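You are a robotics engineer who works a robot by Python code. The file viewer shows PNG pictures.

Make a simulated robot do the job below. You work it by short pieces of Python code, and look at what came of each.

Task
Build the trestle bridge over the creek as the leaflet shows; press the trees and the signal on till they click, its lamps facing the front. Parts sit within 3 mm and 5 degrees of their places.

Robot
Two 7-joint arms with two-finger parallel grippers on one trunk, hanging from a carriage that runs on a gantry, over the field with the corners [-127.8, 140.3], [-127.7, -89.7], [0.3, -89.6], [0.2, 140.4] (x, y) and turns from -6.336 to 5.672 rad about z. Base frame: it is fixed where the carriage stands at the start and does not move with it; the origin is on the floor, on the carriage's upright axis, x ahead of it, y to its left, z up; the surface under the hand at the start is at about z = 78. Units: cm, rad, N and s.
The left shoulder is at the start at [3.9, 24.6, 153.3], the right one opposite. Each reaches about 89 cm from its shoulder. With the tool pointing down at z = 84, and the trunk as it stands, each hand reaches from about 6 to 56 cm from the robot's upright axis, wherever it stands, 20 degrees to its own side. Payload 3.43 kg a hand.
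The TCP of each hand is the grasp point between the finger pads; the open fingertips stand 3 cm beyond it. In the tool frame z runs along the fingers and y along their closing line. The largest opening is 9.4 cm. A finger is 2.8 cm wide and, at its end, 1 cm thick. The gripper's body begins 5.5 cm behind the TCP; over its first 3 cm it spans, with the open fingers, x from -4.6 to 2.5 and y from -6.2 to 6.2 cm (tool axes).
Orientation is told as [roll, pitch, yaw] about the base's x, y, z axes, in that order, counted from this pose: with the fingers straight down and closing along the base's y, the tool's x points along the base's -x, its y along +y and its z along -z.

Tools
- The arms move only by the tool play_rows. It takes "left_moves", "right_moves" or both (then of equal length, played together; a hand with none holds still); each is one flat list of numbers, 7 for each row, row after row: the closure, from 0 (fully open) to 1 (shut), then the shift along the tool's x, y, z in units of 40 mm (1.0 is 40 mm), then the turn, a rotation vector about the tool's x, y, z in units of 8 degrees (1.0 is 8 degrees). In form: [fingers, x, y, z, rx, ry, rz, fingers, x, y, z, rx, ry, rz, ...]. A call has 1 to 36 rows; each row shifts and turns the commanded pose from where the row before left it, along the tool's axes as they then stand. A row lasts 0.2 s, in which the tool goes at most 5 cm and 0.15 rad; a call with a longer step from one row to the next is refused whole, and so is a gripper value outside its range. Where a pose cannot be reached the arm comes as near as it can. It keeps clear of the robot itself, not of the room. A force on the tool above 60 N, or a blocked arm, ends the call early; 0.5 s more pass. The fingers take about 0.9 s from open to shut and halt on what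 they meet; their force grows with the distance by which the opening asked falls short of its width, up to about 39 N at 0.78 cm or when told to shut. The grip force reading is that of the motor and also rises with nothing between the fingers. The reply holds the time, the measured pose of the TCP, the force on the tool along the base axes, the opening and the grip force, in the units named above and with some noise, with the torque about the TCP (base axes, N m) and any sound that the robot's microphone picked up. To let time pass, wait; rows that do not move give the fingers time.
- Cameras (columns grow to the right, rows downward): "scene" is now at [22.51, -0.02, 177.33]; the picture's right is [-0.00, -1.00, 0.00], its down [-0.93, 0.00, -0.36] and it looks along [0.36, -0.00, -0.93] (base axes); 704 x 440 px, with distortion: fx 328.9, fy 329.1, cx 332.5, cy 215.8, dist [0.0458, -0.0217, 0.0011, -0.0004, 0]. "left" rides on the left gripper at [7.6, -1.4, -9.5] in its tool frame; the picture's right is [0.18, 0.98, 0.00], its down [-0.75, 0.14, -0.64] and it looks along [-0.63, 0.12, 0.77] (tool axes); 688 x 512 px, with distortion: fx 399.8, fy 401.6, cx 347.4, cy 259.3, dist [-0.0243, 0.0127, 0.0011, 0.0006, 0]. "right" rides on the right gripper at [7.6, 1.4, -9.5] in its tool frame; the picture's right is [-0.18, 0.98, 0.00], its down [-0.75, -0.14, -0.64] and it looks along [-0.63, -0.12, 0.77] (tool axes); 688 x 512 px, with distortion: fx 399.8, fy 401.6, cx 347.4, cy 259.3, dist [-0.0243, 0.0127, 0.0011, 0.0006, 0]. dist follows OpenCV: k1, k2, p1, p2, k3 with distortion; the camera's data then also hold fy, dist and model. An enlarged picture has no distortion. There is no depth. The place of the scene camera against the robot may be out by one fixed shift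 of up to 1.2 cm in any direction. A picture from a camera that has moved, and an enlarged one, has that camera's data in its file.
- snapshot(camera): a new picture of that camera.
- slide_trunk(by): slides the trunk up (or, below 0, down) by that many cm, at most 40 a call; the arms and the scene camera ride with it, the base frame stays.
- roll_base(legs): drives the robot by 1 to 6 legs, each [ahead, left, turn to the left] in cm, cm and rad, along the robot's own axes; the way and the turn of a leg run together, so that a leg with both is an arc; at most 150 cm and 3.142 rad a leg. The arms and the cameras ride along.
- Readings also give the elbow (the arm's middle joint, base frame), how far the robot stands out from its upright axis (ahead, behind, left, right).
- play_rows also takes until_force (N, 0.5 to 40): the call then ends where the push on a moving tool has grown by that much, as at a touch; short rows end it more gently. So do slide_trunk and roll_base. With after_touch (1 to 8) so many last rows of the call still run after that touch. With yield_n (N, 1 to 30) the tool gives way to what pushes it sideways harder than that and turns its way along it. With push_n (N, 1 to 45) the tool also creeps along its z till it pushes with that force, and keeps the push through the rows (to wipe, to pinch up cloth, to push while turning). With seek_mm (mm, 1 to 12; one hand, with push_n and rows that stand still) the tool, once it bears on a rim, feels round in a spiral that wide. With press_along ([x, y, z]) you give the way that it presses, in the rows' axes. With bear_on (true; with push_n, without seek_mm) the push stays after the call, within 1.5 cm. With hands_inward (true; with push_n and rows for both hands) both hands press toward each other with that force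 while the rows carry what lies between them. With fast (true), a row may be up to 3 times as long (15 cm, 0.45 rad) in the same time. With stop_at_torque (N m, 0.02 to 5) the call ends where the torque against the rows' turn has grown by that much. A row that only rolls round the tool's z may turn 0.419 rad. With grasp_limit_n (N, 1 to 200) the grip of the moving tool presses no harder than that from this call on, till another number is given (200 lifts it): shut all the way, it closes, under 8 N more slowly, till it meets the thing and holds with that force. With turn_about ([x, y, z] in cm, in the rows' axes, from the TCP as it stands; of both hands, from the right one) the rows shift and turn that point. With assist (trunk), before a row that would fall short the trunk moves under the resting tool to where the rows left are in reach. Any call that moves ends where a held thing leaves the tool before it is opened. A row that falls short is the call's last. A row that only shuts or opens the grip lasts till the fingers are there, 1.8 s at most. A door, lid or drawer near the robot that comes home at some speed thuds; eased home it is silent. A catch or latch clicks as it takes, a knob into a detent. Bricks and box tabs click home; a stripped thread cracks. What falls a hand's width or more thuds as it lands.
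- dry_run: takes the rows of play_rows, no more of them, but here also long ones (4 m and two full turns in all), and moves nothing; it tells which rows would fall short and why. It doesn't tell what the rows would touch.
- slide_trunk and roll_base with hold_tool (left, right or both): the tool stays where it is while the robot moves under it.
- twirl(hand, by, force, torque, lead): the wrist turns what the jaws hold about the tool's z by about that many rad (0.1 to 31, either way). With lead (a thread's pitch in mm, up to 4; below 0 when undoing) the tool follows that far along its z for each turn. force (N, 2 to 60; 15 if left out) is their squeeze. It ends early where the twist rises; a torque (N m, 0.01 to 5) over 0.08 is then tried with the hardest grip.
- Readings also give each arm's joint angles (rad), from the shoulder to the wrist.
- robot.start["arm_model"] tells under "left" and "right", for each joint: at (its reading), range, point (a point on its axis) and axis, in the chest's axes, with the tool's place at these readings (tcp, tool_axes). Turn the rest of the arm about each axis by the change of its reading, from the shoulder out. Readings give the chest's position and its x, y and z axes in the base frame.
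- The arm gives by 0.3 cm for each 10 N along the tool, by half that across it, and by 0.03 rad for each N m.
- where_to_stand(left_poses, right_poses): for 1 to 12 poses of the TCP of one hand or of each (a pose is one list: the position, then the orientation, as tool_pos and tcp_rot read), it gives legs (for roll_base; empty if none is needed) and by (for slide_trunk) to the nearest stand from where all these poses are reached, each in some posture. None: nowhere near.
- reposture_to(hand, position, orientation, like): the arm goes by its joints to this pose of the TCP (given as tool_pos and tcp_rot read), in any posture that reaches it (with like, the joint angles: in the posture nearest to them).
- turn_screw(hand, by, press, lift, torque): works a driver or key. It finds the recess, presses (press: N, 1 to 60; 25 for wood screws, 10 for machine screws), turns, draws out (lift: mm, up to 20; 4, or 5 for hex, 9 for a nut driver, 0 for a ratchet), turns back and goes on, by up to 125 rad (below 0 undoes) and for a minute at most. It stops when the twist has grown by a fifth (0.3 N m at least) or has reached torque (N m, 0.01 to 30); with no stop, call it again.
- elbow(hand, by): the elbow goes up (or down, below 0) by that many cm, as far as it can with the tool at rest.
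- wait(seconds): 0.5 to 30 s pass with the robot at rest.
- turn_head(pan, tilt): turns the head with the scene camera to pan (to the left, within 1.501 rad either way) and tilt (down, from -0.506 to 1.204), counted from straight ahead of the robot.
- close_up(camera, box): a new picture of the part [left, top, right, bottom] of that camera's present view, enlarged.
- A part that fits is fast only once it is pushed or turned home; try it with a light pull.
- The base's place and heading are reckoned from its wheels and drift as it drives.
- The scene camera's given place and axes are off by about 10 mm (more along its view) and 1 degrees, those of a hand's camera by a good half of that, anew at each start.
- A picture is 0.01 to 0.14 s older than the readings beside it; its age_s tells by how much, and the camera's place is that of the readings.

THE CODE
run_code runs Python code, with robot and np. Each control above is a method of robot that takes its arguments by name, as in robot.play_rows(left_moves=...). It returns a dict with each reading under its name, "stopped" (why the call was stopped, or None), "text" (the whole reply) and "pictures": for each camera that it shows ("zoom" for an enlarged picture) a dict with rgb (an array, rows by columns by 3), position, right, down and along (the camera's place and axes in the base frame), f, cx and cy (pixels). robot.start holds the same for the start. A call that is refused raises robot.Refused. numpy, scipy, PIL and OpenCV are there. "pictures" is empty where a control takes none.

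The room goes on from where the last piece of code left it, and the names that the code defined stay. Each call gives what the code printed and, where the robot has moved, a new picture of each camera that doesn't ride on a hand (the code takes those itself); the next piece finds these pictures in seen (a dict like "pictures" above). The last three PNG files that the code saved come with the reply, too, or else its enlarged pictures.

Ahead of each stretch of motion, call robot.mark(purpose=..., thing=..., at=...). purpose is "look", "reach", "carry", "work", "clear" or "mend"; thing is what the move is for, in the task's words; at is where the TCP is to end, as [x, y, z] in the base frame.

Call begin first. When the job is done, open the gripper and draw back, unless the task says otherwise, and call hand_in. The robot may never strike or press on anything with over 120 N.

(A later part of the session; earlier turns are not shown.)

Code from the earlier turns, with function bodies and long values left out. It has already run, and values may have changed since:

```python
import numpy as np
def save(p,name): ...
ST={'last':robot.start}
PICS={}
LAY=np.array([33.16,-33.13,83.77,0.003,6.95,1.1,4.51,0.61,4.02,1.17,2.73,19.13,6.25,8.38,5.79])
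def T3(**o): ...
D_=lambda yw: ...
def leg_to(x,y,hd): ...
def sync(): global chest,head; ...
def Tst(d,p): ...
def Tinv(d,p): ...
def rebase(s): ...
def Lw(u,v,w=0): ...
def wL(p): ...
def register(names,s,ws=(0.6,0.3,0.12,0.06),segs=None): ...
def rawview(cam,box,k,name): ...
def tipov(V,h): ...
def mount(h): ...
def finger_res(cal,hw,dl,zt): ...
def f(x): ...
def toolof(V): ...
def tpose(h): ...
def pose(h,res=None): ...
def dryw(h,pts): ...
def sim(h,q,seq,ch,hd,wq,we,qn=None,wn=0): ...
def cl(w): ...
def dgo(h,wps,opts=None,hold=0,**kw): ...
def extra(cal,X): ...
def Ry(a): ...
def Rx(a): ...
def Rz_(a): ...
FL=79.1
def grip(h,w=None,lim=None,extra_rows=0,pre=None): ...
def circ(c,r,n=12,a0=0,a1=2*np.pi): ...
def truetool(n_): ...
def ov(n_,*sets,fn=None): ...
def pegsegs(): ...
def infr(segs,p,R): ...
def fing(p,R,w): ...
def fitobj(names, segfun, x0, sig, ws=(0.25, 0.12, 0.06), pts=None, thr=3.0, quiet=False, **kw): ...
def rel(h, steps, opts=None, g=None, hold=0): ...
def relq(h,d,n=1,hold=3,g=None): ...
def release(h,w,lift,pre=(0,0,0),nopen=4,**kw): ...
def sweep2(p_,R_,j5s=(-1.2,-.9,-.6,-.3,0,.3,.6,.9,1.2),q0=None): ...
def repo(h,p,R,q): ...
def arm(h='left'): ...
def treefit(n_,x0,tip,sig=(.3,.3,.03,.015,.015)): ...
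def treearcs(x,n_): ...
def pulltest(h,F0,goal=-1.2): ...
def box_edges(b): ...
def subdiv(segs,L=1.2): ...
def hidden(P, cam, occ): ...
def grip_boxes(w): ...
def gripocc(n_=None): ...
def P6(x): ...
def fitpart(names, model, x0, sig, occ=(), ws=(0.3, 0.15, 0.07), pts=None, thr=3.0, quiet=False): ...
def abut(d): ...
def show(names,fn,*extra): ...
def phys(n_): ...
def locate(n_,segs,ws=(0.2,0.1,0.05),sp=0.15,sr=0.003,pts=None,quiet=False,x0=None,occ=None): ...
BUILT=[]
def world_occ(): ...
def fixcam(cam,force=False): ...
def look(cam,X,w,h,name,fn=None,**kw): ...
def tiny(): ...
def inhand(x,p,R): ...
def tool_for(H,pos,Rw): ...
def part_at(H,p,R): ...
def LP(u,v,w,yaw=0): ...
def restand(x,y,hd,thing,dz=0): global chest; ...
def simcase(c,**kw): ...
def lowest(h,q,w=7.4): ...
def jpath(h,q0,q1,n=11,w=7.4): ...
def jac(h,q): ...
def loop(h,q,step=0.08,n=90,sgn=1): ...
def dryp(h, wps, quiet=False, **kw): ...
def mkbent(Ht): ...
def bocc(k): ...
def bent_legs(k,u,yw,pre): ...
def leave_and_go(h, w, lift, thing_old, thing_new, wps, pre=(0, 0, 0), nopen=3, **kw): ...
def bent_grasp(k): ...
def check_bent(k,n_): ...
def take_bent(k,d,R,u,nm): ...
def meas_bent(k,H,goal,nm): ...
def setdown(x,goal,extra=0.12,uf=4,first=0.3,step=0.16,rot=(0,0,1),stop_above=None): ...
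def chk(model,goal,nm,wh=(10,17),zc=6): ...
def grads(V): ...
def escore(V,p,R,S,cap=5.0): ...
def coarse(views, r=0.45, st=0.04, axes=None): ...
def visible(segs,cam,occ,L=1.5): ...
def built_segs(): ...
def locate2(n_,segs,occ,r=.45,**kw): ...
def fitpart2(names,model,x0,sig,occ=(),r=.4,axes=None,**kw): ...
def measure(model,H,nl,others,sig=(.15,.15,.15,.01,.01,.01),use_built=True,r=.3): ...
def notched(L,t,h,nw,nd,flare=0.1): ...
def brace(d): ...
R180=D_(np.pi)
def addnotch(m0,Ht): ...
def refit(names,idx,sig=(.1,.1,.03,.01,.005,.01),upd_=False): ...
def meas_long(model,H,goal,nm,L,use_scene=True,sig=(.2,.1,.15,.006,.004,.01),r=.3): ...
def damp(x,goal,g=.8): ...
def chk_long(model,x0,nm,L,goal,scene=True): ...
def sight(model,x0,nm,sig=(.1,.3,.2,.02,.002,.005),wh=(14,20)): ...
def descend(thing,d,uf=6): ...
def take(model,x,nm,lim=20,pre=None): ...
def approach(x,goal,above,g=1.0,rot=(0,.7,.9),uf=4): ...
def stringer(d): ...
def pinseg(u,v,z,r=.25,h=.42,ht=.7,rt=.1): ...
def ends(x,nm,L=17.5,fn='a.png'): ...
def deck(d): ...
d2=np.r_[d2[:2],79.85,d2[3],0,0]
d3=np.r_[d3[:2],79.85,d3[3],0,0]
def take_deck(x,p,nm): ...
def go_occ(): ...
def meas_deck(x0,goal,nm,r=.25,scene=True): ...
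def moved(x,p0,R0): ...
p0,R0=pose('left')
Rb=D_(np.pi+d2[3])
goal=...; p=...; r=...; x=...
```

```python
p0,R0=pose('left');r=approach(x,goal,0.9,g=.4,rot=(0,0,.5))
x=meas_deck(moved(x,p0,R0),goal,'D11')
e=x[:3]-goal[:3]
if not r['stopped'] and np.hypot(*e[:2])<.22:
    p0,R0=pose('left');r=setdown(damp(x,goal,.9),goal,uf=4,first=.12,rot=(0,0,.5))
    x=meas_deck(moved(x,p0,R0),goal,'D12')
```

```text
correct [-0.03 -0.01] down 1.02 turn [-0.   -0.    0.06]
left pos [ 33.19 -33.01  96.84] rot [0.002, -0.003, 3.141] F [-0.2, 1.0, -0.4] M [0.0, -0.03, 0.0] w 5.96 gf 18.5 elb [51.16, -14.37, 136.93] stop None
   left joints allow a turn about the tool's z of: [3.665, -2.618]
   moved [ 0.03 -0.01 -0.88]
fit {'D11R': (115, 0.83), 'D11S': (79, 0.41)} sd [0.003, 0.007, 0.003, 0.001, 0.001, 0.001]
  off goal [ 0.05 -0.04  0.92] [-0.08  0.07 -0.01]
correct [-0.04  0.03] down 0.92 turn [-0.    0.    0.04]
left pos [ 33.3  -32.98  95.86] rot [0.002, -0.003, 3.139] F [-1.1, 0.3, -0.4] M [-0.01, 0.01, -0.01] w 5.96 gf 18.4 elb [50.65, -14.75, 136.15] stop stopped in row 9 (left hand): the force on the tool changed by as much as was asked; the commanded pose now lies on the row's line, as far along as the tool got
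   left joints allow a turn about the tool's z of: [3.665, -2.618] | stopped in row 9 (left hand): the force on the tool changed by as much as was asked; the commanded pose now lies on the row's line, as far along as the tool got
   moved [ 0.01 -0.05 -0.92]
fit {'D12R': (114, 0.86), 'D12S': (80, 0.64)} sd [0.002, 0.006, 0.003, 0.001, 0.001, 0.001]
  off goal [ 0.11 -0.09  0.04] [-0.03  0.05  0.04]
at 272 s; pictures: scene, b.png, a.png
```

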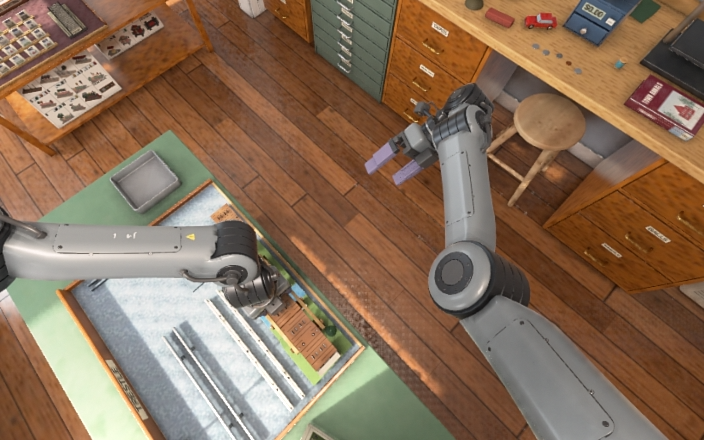

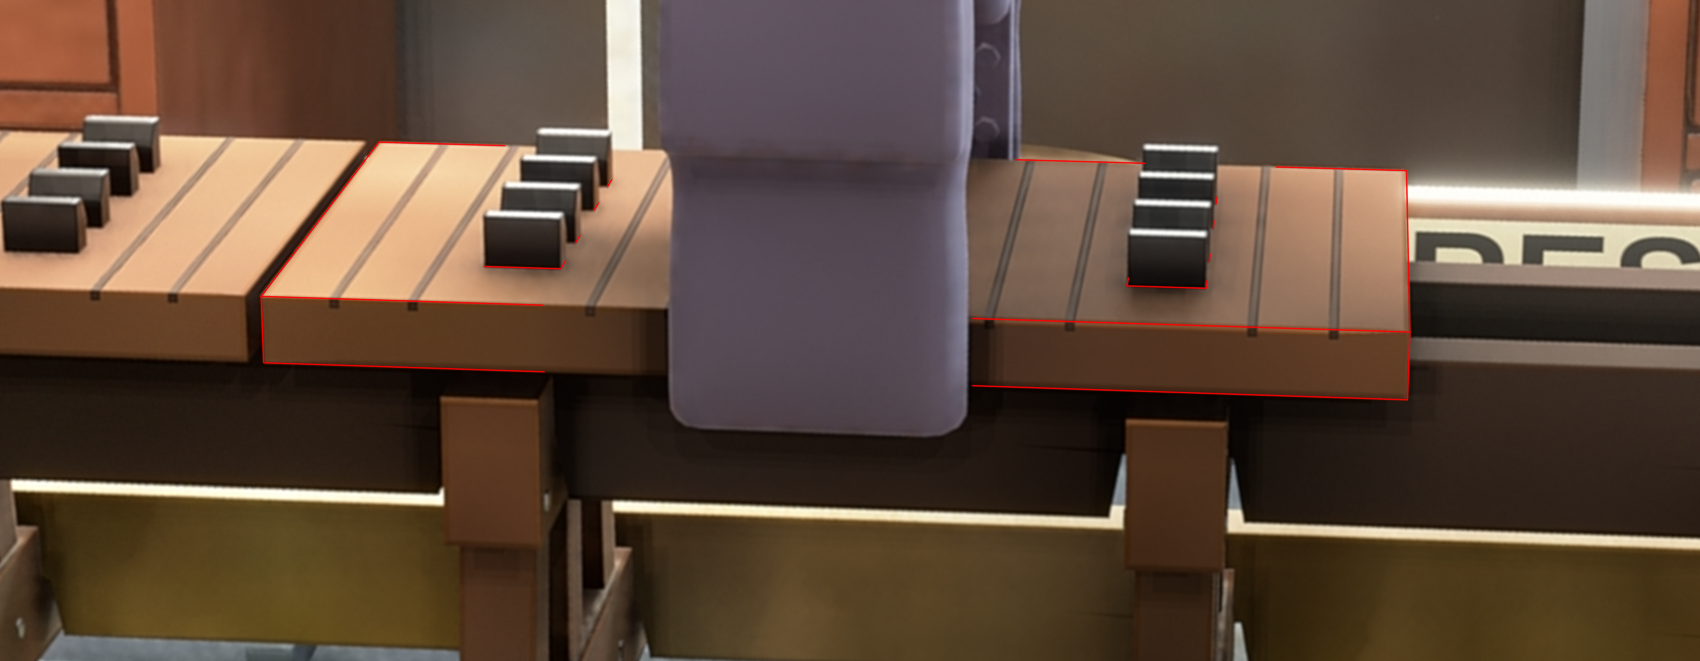

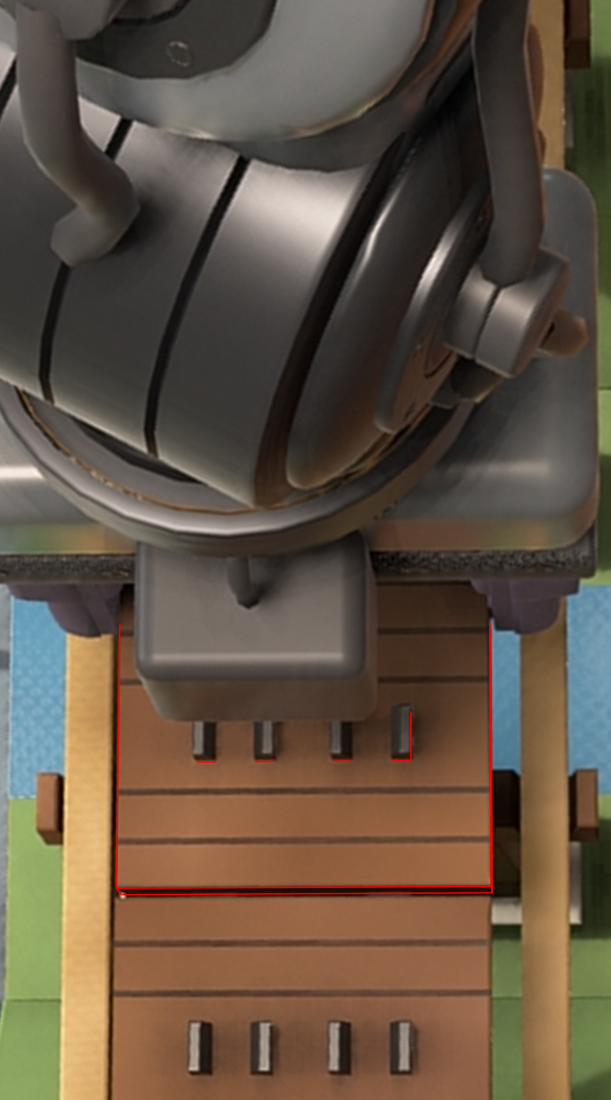

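```python
p0,R0=pose('left');r=rel('left',[([-0.07,0.06,-0.03],1)],hold=2)
x=meas_deck(x,goal,'D13',r=.15)
refit(['D13R','D13S'],[10])
```

```text
left pos [ 33.28 -32.96  95.91] rot [0.002, -0.003, 3.141] F [-0.3, 0.5, 0.0] M [-0.04, -0.04, -0.02] w 5.96 gf 18.6 elb [50.65, -14.75, 136.15] stop None
   left joints allow a turn about the tool's z of: [3.665, -2.618]
   moved [ 0.02  0.16 -0.03]
locate fix_scene shift [ 0.   -0.   -0.02] rot [-0.01  0.   -0.  ] 168 in1 0.99
fit {'D13R': (118, 0.83), 'D13S': (76, 0.72)} sd [0.002, 0.006, 0.003, 0.001, 0.001, 0.001]
  off goal [ 0.05 -0.02  0.02] [0.05 0.02 0.03]
10 [-11.62  -0.07   9.63] [-0.17  0.04  0.11] top [-11.62  -0.07  10.91]
at 273 s; pictures: scene, b.png, a.png
```

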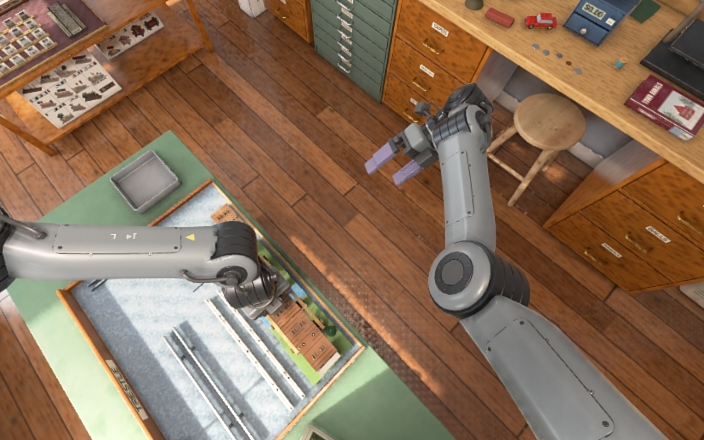

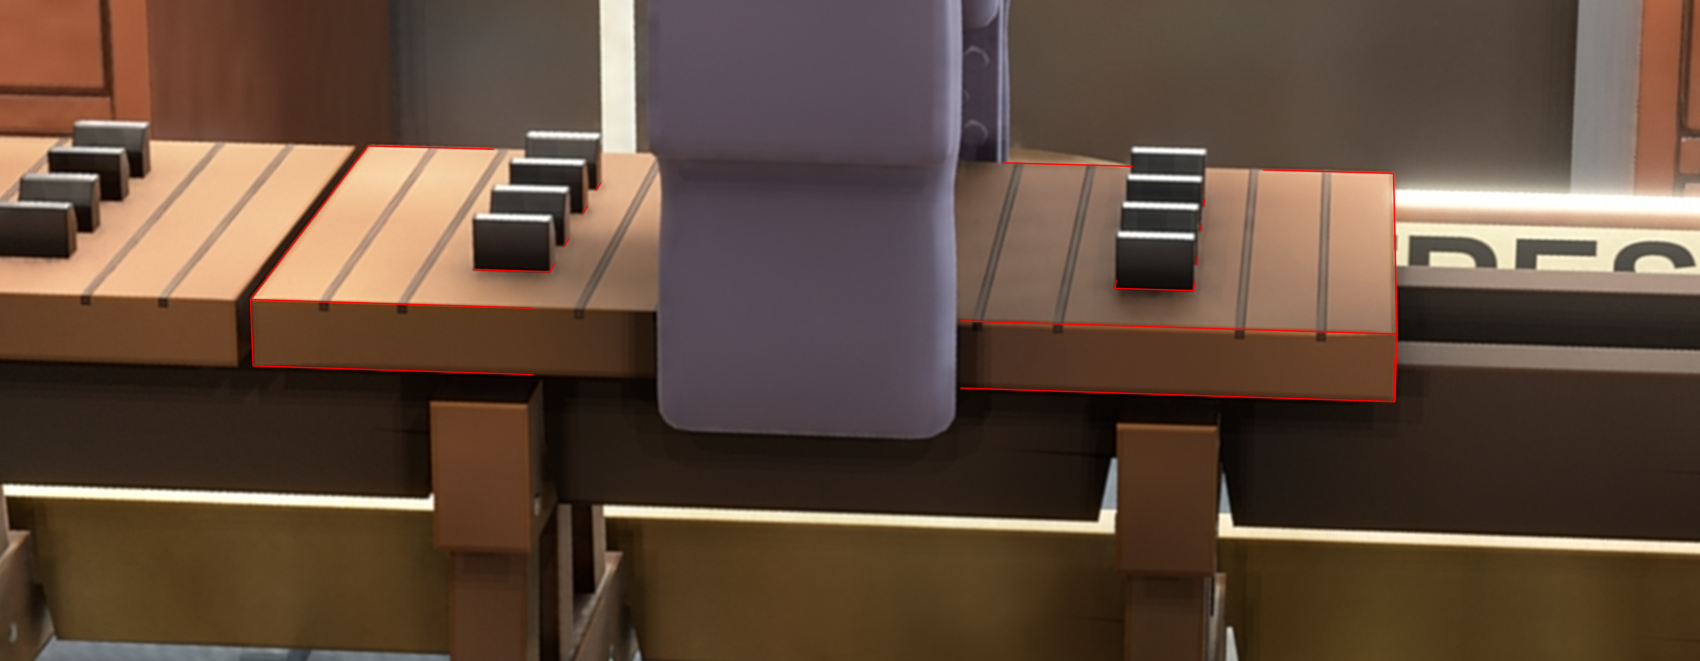

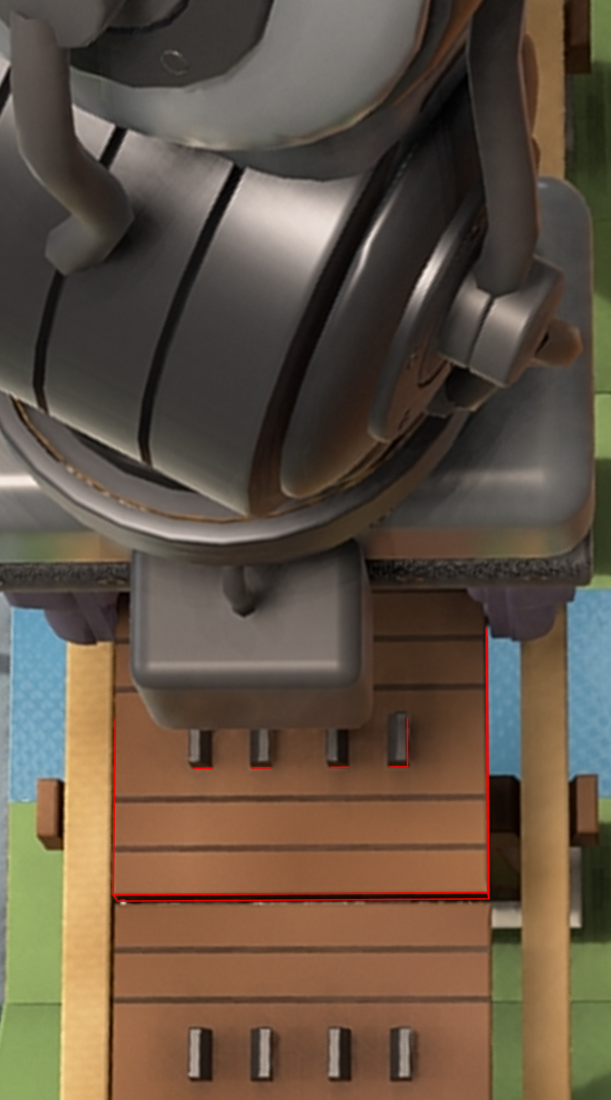

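```python
BUILT.append((np.r_[wL(x[:3])[:2],9.6,x[3]-LAY[3],0,0],deck))
Rb=D_(np.pi+d3[3]);p,R=pose('left')
wp=[((57,-36.3,100.3),R180,cl(7.3)),((d3[0]+.05,d3[1]+.1,92),Rb,cl(7.3)),((d3[0]+.05,d3[1]+.15,86.3),Rb,cl(7.3))]
if dryp('left',[[(p+[0,0,4.5],R)]+[w[:2] for w in wp],[((d3[0],d3[1],82.4),Rb)]]):
    r=leave_and_go('left',7.3,4.5,'deck panel','deck panel',wp,blend=3,nopen=2)
    x,p,R=sight(deck,d3,'D14L',sig=(.2,.3,.2,.02,.003,.003),wh=(14,18))
    look('right',Lw(0,0,5),42,18,'RBR',px=2000);look('scene',Lw(0,0,5),16,42,'SBR',px=1800)
    refit(['SBR','RBR'],range(8,len(BUILT)),upd_=True)
```

```text
[16, 20] every row is in reach
left pos [ 61.39 -36.94  86.16] rot [-0.003, -0.002, 3.139] F [0.5, 0.4, -0.1] M [-0.01, 0.03, 0.03] w 7.37 gf 0.2 elb [46.82, -19.93, 130.99] stop None
   left joints allow a turn about the tool's z of: [2.967, -6.283]
   q [1.154, 0.367, -2.112, 0.689, -0.817, 0.22, -0.293] card clearance 36.1 tool [ 61.46 -36.97  86.3 ] chest z 145.74
fit {'D14L': (156, 0.85)} sd [0.006, 0.002, 0.012, 0.001, 0.002, 0.002]
part - tool [-0.1   0.16 -6.34] yaw diff -0.19 seen - known [-0.15  0.13  0.12]
locate fix_scene shift [ 0.02  0.01 -0.11] rot [0.   0.01 0.01] 214 in1 0.99
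8 [-0.05  1.34  7.81] [ 0.01 -0.12  0.07] top [-0.05  1.34  9.61]
9 [-0.02 -1.46  7.81] [ 0.02 -0.12  0.05] top [-0.02 -1.46  9.61]
10 [-11.63  -0.08   9.61] [-0.08  0.04  0.06] top [-11.63  -0.08  10.89]
11 [ 0.01 -0.05  9.61] [0.22 0.07 0.05] top [ 0.01 -0.05 10.89]
at 278 s; pictures: scene, a.png
```

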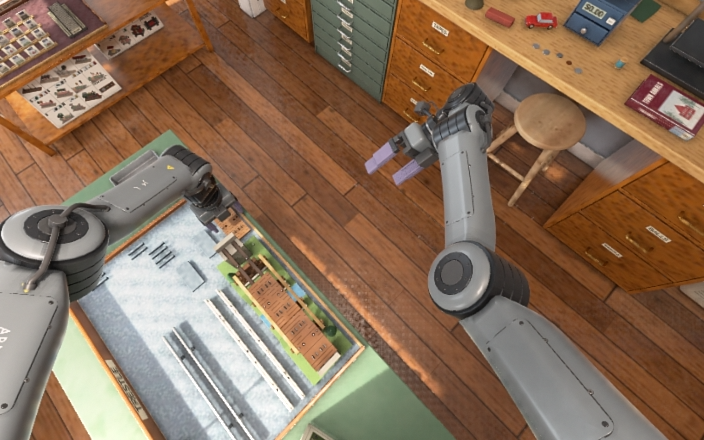

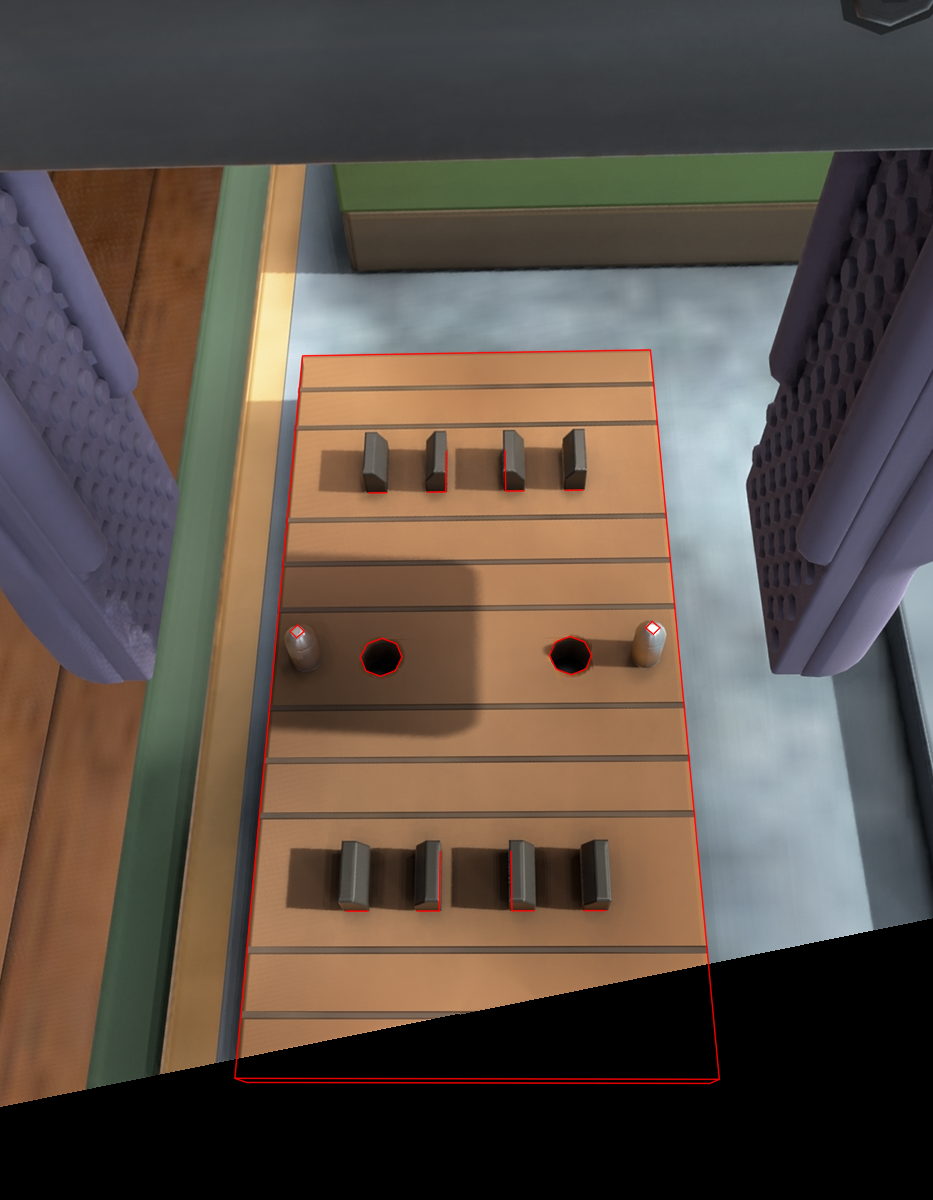

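```python
r=descend('deck panel',np.array([-0.1,0.16,-3.55]));arm('left')
x,p,R=sight(deck,x,'D15L',sig=(.2,.3,.2,.02,.003,.003),wh=(12,14))
if not r['stopped'] and abs(x[1]-p[1])<.4 and -3.1<x[2]-p[2]<-2.5:
    H=take_deck(x,p,'D16L')
    goal=LP(11.61,-0.05,9.6,0)
    pt,Rt=tool_for(H,Lw(11.6,-0.05,12.1),Rz_(LAY[3]));p,R=pose('left')
    if 5.8<ST['last']['left_grip_width']<6.1:
        robot.mark(purpose='carry',thing='deck panel',at=(pt-[0.0,0,2.5]).tolist())
        r=dgo('left',[(p+[0,0,8],R,1),((60.5,-36.3,100.5),Rt,1),(pt+[1.0,-.1,2.1],Rt,1),(pt,Rt,1)],hold=2,blend=2.5)
        x=meas_deck(part_at(H,*pose('left')),goal,'D17',r=.35)
```

```text
left pos [ 61.3  -36.64  82.65] rot [-0.003, 0.0, 3.139] F [-0.5, -0.6, -0.3] M [-0.03, 0.01, 0.0] w 7.37 gf 0.0 elb [43.34, -22.34, 127.2] stop None
   left joints allow a turn about the tool's z of: [2.967, -3.491]
   moved [-0.03  0.35 -3.59]
   q [1.045, 0.236, -2.18, 0.415, -0.757, 0.351, -0.316] card clearance 35.3 tool [ 61.43 -36.63  82.71] chest z 145.75
fit {'D15L': (143, 0.78)} sd [0.004, 0.002, 0.007, 0.001, 0.002, 0.002]
part - tool [ 0.05 -0.08 -2.87] yaw diff -0.17 seen - known [ 0.12  0.1  -0.13]
pre [ 0.   -0.08 -0.11]
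left pos [ 61.37 -36.69  82.53] rot [-0.003, -0.001, -3.141] F [-0.4, -0.2, 0.7] M [-0.01, -0.01, 0.04] w 5.95 gf 17.9 elb [43.04, -22.7, 127.02] stop None
   left joints allow a turn about the tool's z of: [2.967, -3.316]
fit {'D16L': (129, 0.66)} sd [0.005, 0.003, 0.009, 0.001, 0.003, 0.002]
in hand [-0.05 -0.02  2.76] [-179.38   -0.56    0.06]
left pos [ 44.69 -33.25  98.34] rot [0.014, 0.009, 3.134] F [0.1, 0.2, -0.1] M [0.01, 0.02, 0.0] w 5.95 gf 18.3 elb [52.51, -9.2, 139.26] stop None
   left joints allow a turn about the tool's z of: [3.316, -2.967]
locate fix_right shift [ 0.   -0.06  0.01] rot [-0.02  0.    0.  ] 310 in1 0.87
locate fix_scene shift [-0.01 -0.    0.09] rot [ 0.   -0.01 -0.01] 195 in1 0.92
fit {'D17R': (118, 0.85), 'D17S': (94, 0.77)} sd [0.003, 0.005, 0.003, 0.001, 0.001, 0.001]
  off goal [-0.02 -0.19  2.51] [-0.46 -0.22 -0.49]
at 284 s; pictures: scene, b.png, a.png
```

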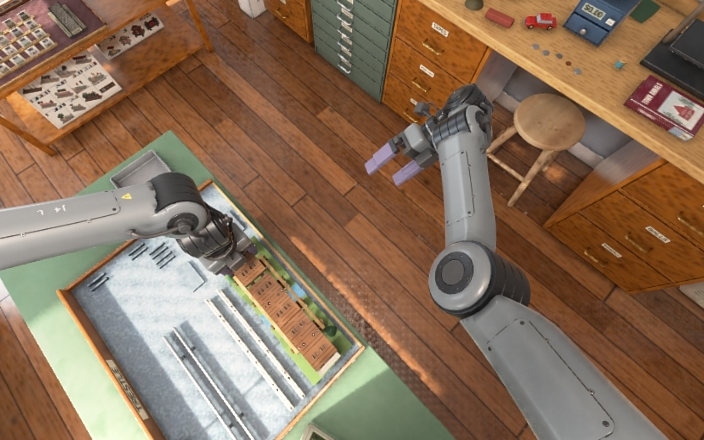

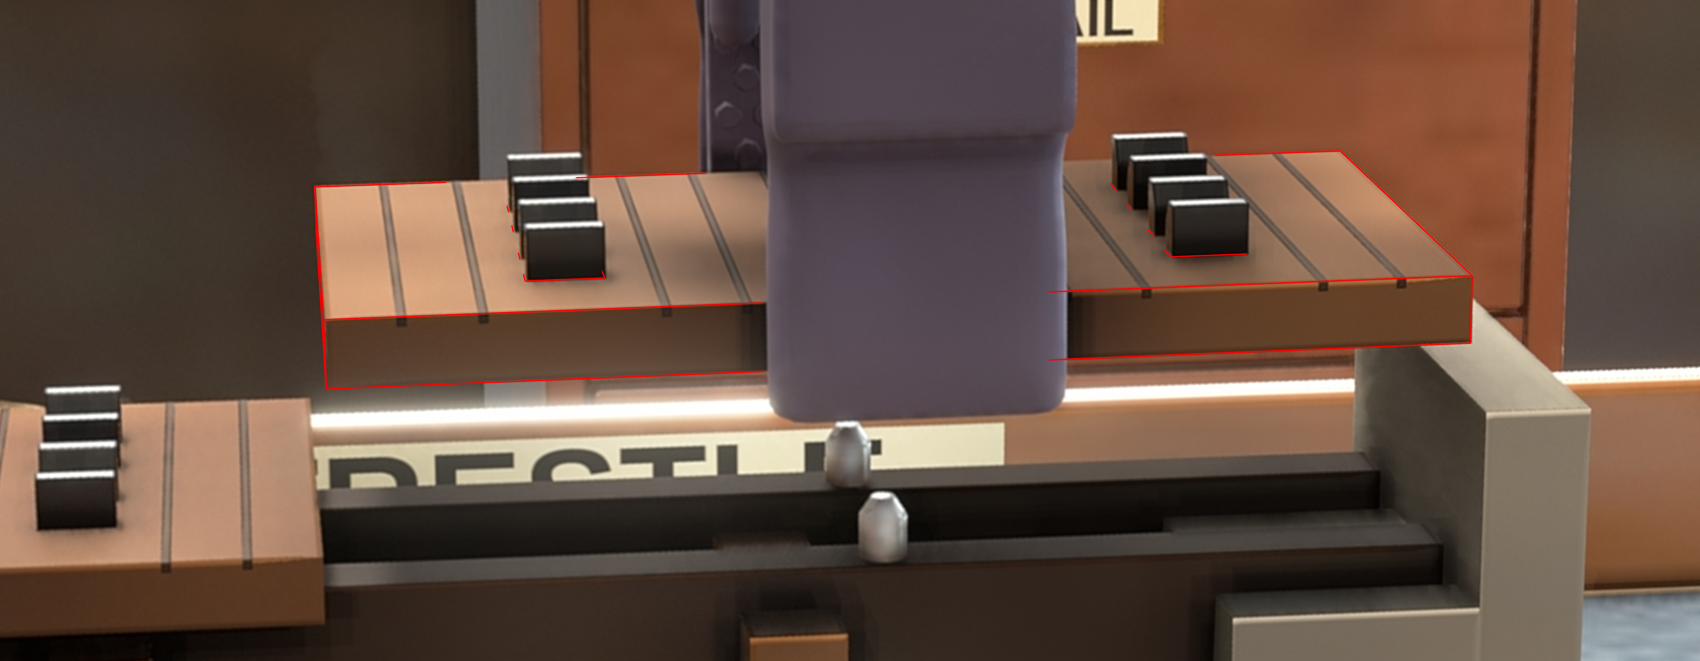

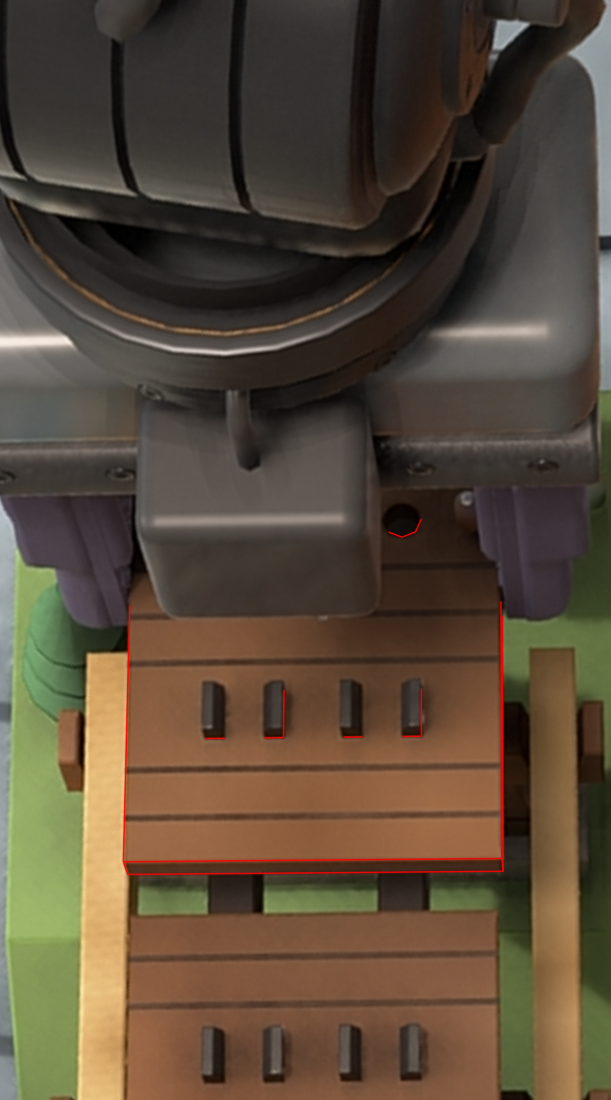

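```python
p0,R0=pose('left');r=approach(x,goal,0.92,g=.85,rot=(0,.7,.7))
x=meas_deck(moved(x,p0,R0),goal,'D18')
```

```text
correct [0.03 0.16] down 1.59 turn [0.   0.34 0.33]
left pos [ 44.89 -32.99  96.81] rot [0.01, 0.001, -3.14] F [0.6, 0.5, -0.3] M [-0.04, 0.0, -0.01] w 5.95 gf 18.3 elb [52.46, -9.58, 138.37] stop None
   left joints allow a turn about the tool's z of: [3.316, -2.967]
   moved [ 0.15  0.13 -1.59]
locate fix_right shift [-0.   -0.01  0.  ] rot [-0.    0.01  0.  ] 311 in1 0.89
locate fix_scene shift [-0.02 -0.    0.05] rot [ 0. -0. -0.] 191 in1 0.98
fit {'D18R': (140, 0.71), 'D18S': (100, 0.7)} sd [0.002, 0.005, 0.002, 0.001, 0.001, 0.001]
  off goal [ 0.06 -0.03  0.95] [-0.01  0.18 -0.14]
at 286 s; pictures: scene, b.png, a.png
```

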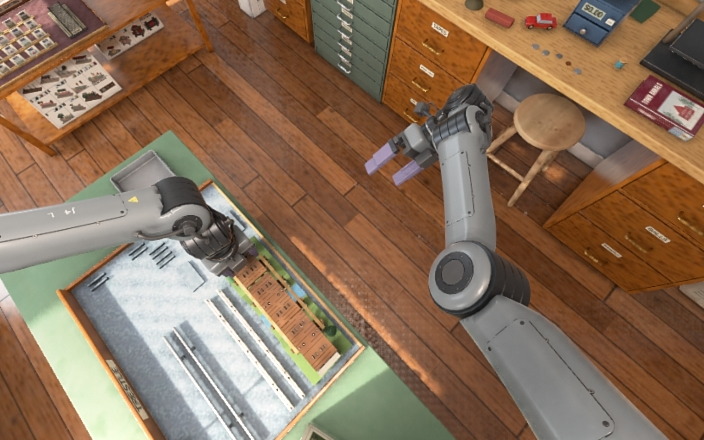

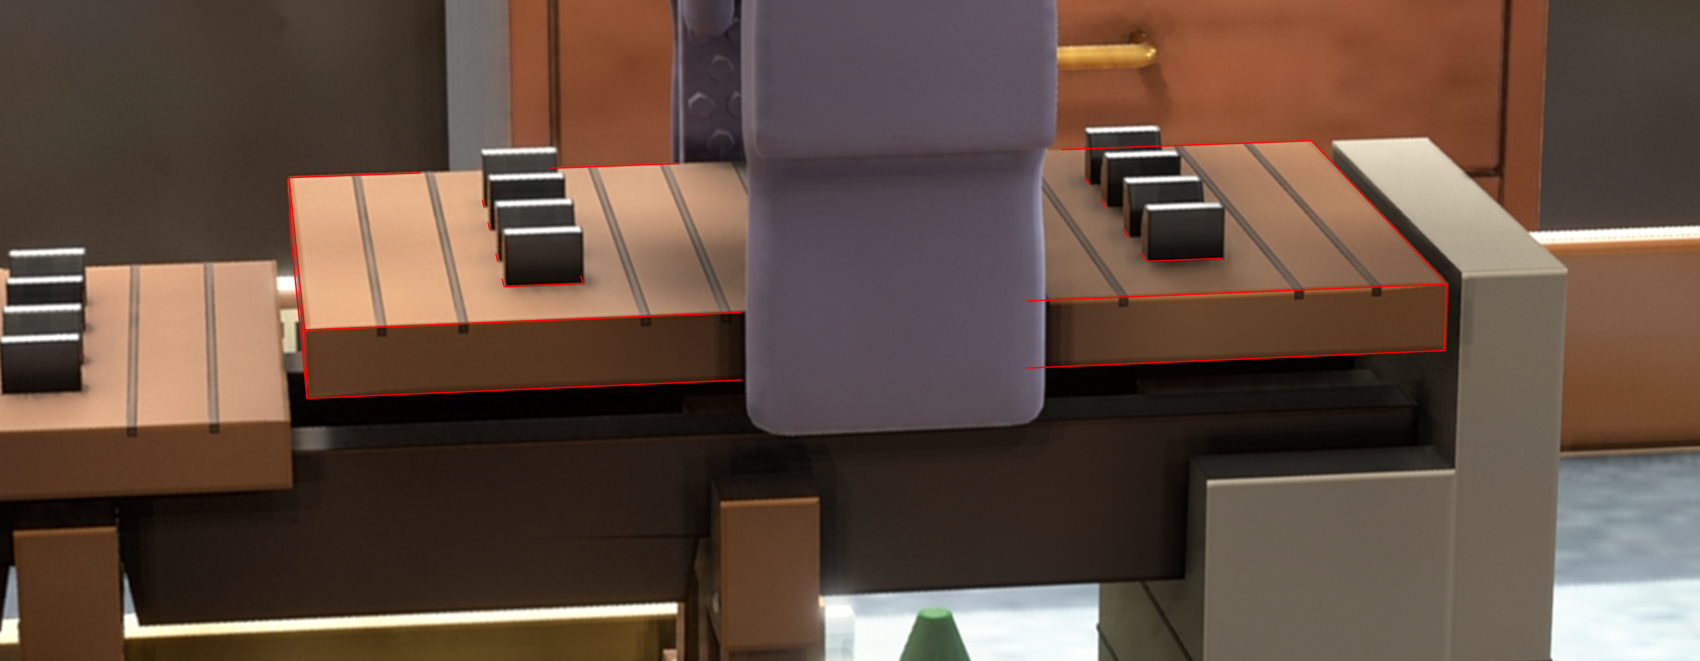

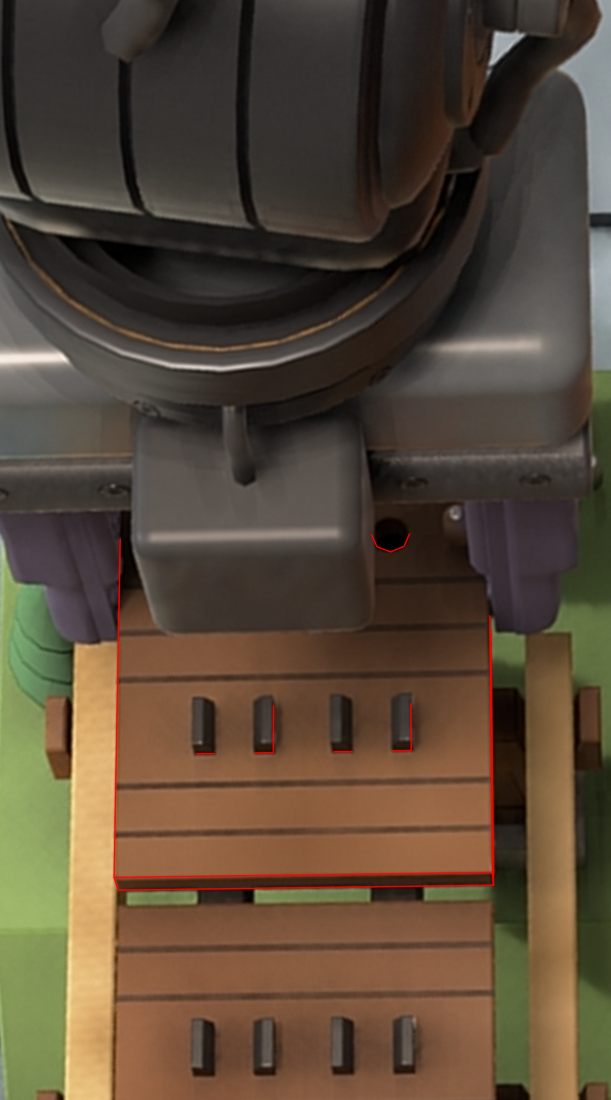

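```python
p0,R0=pose('left');r=setdown(damp(x,goal,1.1),goal,uf=4,first=.12,rot=(0,0,0))
x=meas_deck(moved(x,p0,R0),goal,'D19');xd3=x.copy()
RLD=[17.4,.22,1.25]
def rail(d):
    L,t,h=d if len(d) else RLD
    return box_edges((-L,L,-t,t,0,h)),[(-L,L,-t,t,0,h)]
nm=['SLP','RLP','M0','S4']
oc=[(np.zeros(3),np.eye(3),[(14.05,49.1,-12.83,-12.03,FL,80.9),(14.1,48.9,-9.4,-8.95,79.6,80.85)],0)]
sg=[.2,.2,.2,.02,.002,.003]
r1=fitpart(nm,rail,[31.54,-6.15,79.6,-0.004,0,0]+RLD,sg+[.1,.05,.2],ws=(.15,.1,.05),occ=oc);print(r1)
oc[0][2].pop()
r2=fitpart(nm,rail,[31.54,-9.15,79.6,-0.004,0,0]+RLD,sg+[.1,.05,.2],ws=(.15,.1,.05),occ=oc);print(r2)
look('right',[24,-8,80],14,8,'Rrl',px=1400);save(PICS['Rrl'],'a.png')
look('scene',[44,-8,80],9,12,'Srl',px=1100);ov('Srl',np.concatenate([infr(rail(q[6:])[0],*P6(q)) for q in (r1,r2)]),fn='c.png')
```

```text
correct [-0.07  0.03] down 0.95 turn [-0.  0.  0.]
left pos [ 44.91 -32.95  95.88] rot [0.01, -0.001, -3.14] F [1.0, -0.9, 0.2] M [0.0, 0.04, -0.06] w 5.95 gf 18.3 elb [52.18, -9.46, 137.74] stop stopped in row 9 (left hand): the force on the tool changed by as much as was asked; the commanded pose now lies on the row's line, as far along as the tool got
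   left joints allow a turn about the tool's z of: [3.316, -2.967] | stopped in row 9 (left hand): the force on the tool changed by as much as was asked; the commanded pose now lies on the row's line, as far along as the tool got
   moved [ 0.02  0.05 -0.82]
locate fix_scene shift [-0.   -0.    0.01] rot [-0. -0.  0.] 196 in1 1.00
fit {'D19R': (145, 0.78), 'D19S': (91, 0.63)} sd [0.002, 0.005, 0.002, 0.001, 0.001, 0.001]
  off goal [ 0.03 -0.03  0.03] [0.07 0.14 0.03]
fit {'SLP': (255, 0.99), 'RLP': (194, 0.76), 'M0': (201, 0.76)} sd [0.019, 0.004, 0.018, 0.0, 0.002, 0.0, 0.018, 0.003, 0.017]
[31.54 -6.17 79.75 -0.    0.    0.   17.41  0.22  1.13]
fit {'SLP': (280, 0.99), 'RLP': (198, 0.59), 'M0': (201, 0.74), 'S4': (296, 0.98)} sd [0.014, 0.003, 0.012, 0.0, 0.002, 0.0, 0.014, 0.002, 0.012]
[31.52 -9.18 79.76 -0.   -0.    0.   17.42  0.22  1.11]
at 288 s; pictures: scene, b.png, a.png, c.png
```

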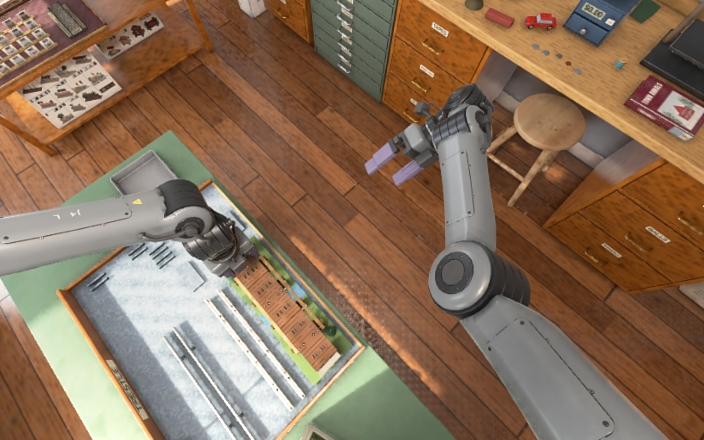

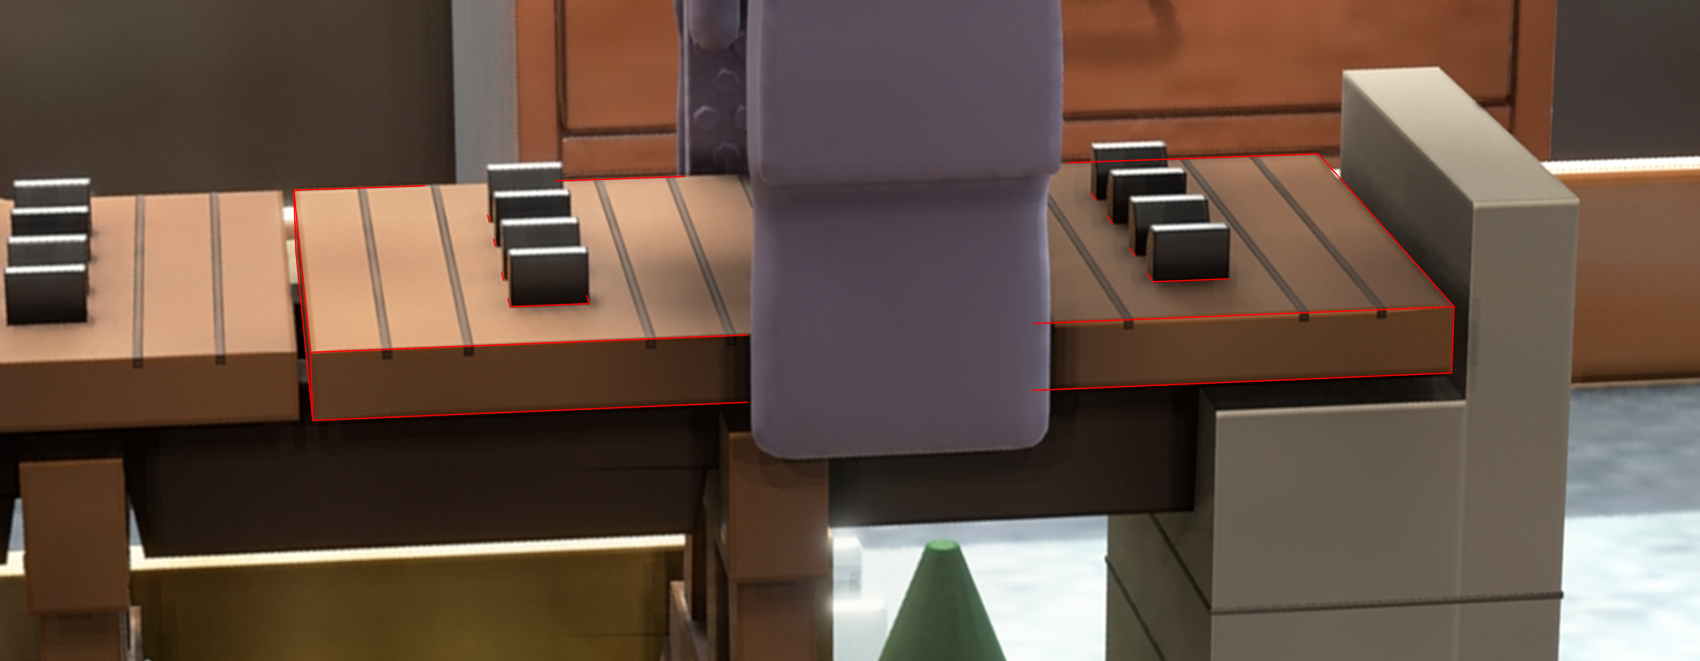

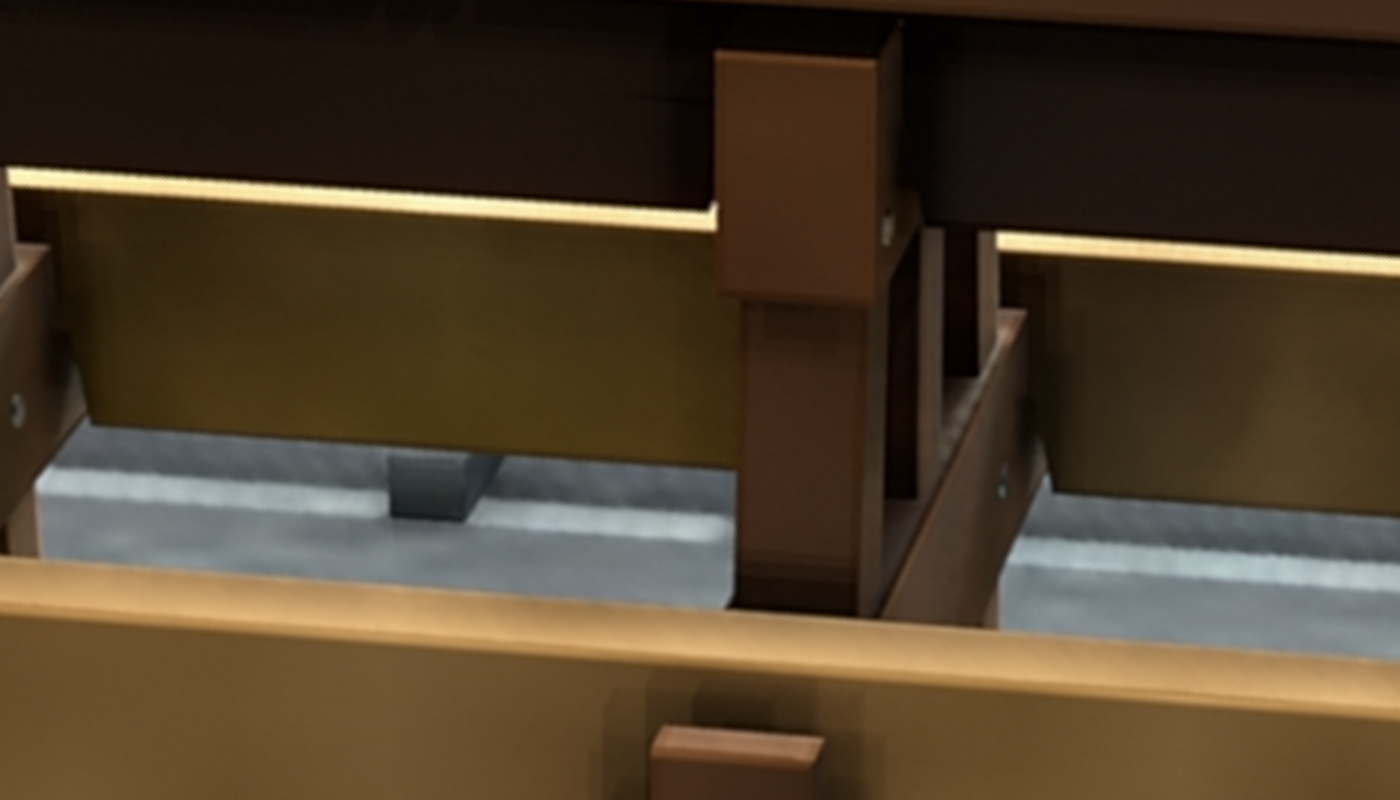

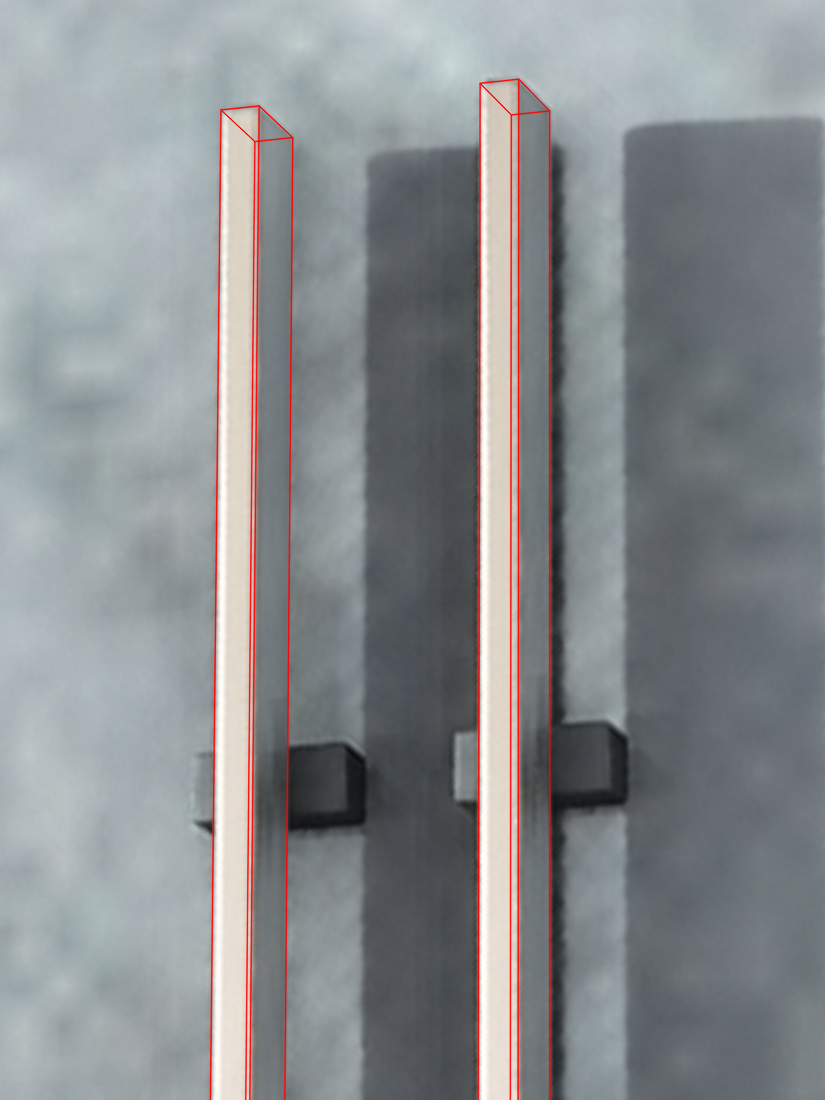

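```python
BUILT.append((np.r_[wL(xd3[:3])[:2],9.6,xd3[3]-LAY[3],0,0],deck))
RLD=[17.41,.22,1.11]
r1=np.r_[r1[:2],79.77,r1[3],0,0];r2=np.r_[r2[:2],79.77,r2[3],0,0];print(np.degrees([r1[3],r2[3]]))
def rail_pair(d):
    ed,bx=rail([]);dy=r1[1]-r2[1]
    return ed+[(np.array(a)+[0,dy,0],np.array(b)+[0,dy,0]) for a,b in ed],bx+[(b[0],b[1],b[2]+dy,b[3]+dy,b[4],b[5]) for b in bx]
g=r2[:3]+Rz_(r2[3])@[5.8,0,0];Rb=D_(np.pi+r2[3]);p,R=pose('left')
r=leave_and_go('left',7.3,4.2,'deck panel','rail',[((41,-22,98.5),R180,cl(4.5)),((g[0]+.2,g[1]-.5,90.5),Rb,cl(2.0)),((g[0],g[1],86.3),Rb,cl(2.0))],blend=3,nopen=2)
def sight2(model,x0,c,nm,sig,wh=(14,18)):
    look('left',c,*wh,nm,px=1200,up=[-1,0,0])
    x=fitpart2([nm],model,x0[:6],sig,occ=[gripocc()],axes=[[0,1,0],[0,0,1]]);p,R=truetool(nm);a,B=P6(x);q=B.T@(p-a)
    print('tool in part frame',q,'yaw diff',np.degrees((x[3]-np.arctan2(R[1,0],R[0,0])+np.pi/2)%np.pi-np.pi/2).round(2),'seen - known',x[:3]-x0[:3]);show([nm],'a.png');return x,q
x,q=sight2(rail_pair,r2,g+[-1,0,1],'A1L',(.01,.3,.3,.02,.002,.003))
look('right',Lw(0,0,5),42,18,'RBR',px=2000);look('scene',Lw(0,0,8),14,42,'SBR',px=2000)
refit(['SBR','RBR'],range(8,len(BUILT)),upd_=True);save(PICS['SBR'],'b.png')
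```

```text
[-0.22 -0.2 ]
left pos [37.15 -9.19 86.25] rot [0.001, -0.002, 3.134] F [0.0, -0.7, 0.3] M [0.0, 0.0, 0.04] w 1.98 gf 0.2 elb [48.43, 6.96, 134.7] stop None
   left joints allow a turn about the tool's z of: [2.793, -3.491]
   q [0.927, 1.164, -2.168, 1.939, -0.435, -0.578, -0.333] card clearance 26.4 tool [37.17 -9.32 86.29] chest z 145.89
fit {'A1L': (152, 0.72)} sd [0.01, 0.003, 0.036, 0.001, 0.002, 0.003]
tool in part frame [ 5.65 -0.19  6.74] yaw diff 0.16 seen - known [ 0.    0.07 -0.21]
locate fix_scene shift [ 0.01  0.   -0.06] rot [-0.   -0.    0.01] 206 in1 1.00
8 [-0.09  1.43  7.76] [ 0.08 -0.15  0.06] top [-0.09  1.43  9.56]
9 [-0.08 -1.37  7.77] [ 0.08 -0.13  0.07] top [-0.08 -1.36  9.57]
10 [-11.62  -0.08   9.61] [-0.07  0.06  0.08] top [-11.61  -0.08  10.89]
11 [ 0.02 -0.05  9.61] [0.1  0.11 0.02] top [ 0.02 -0.05 10.89]
12 [11.65 -0.06  9.59] [0.13 0.04 0.09] top [11.65 -0.06 10.87]
at 292 s; pictures: scene, a.png, b.png
```

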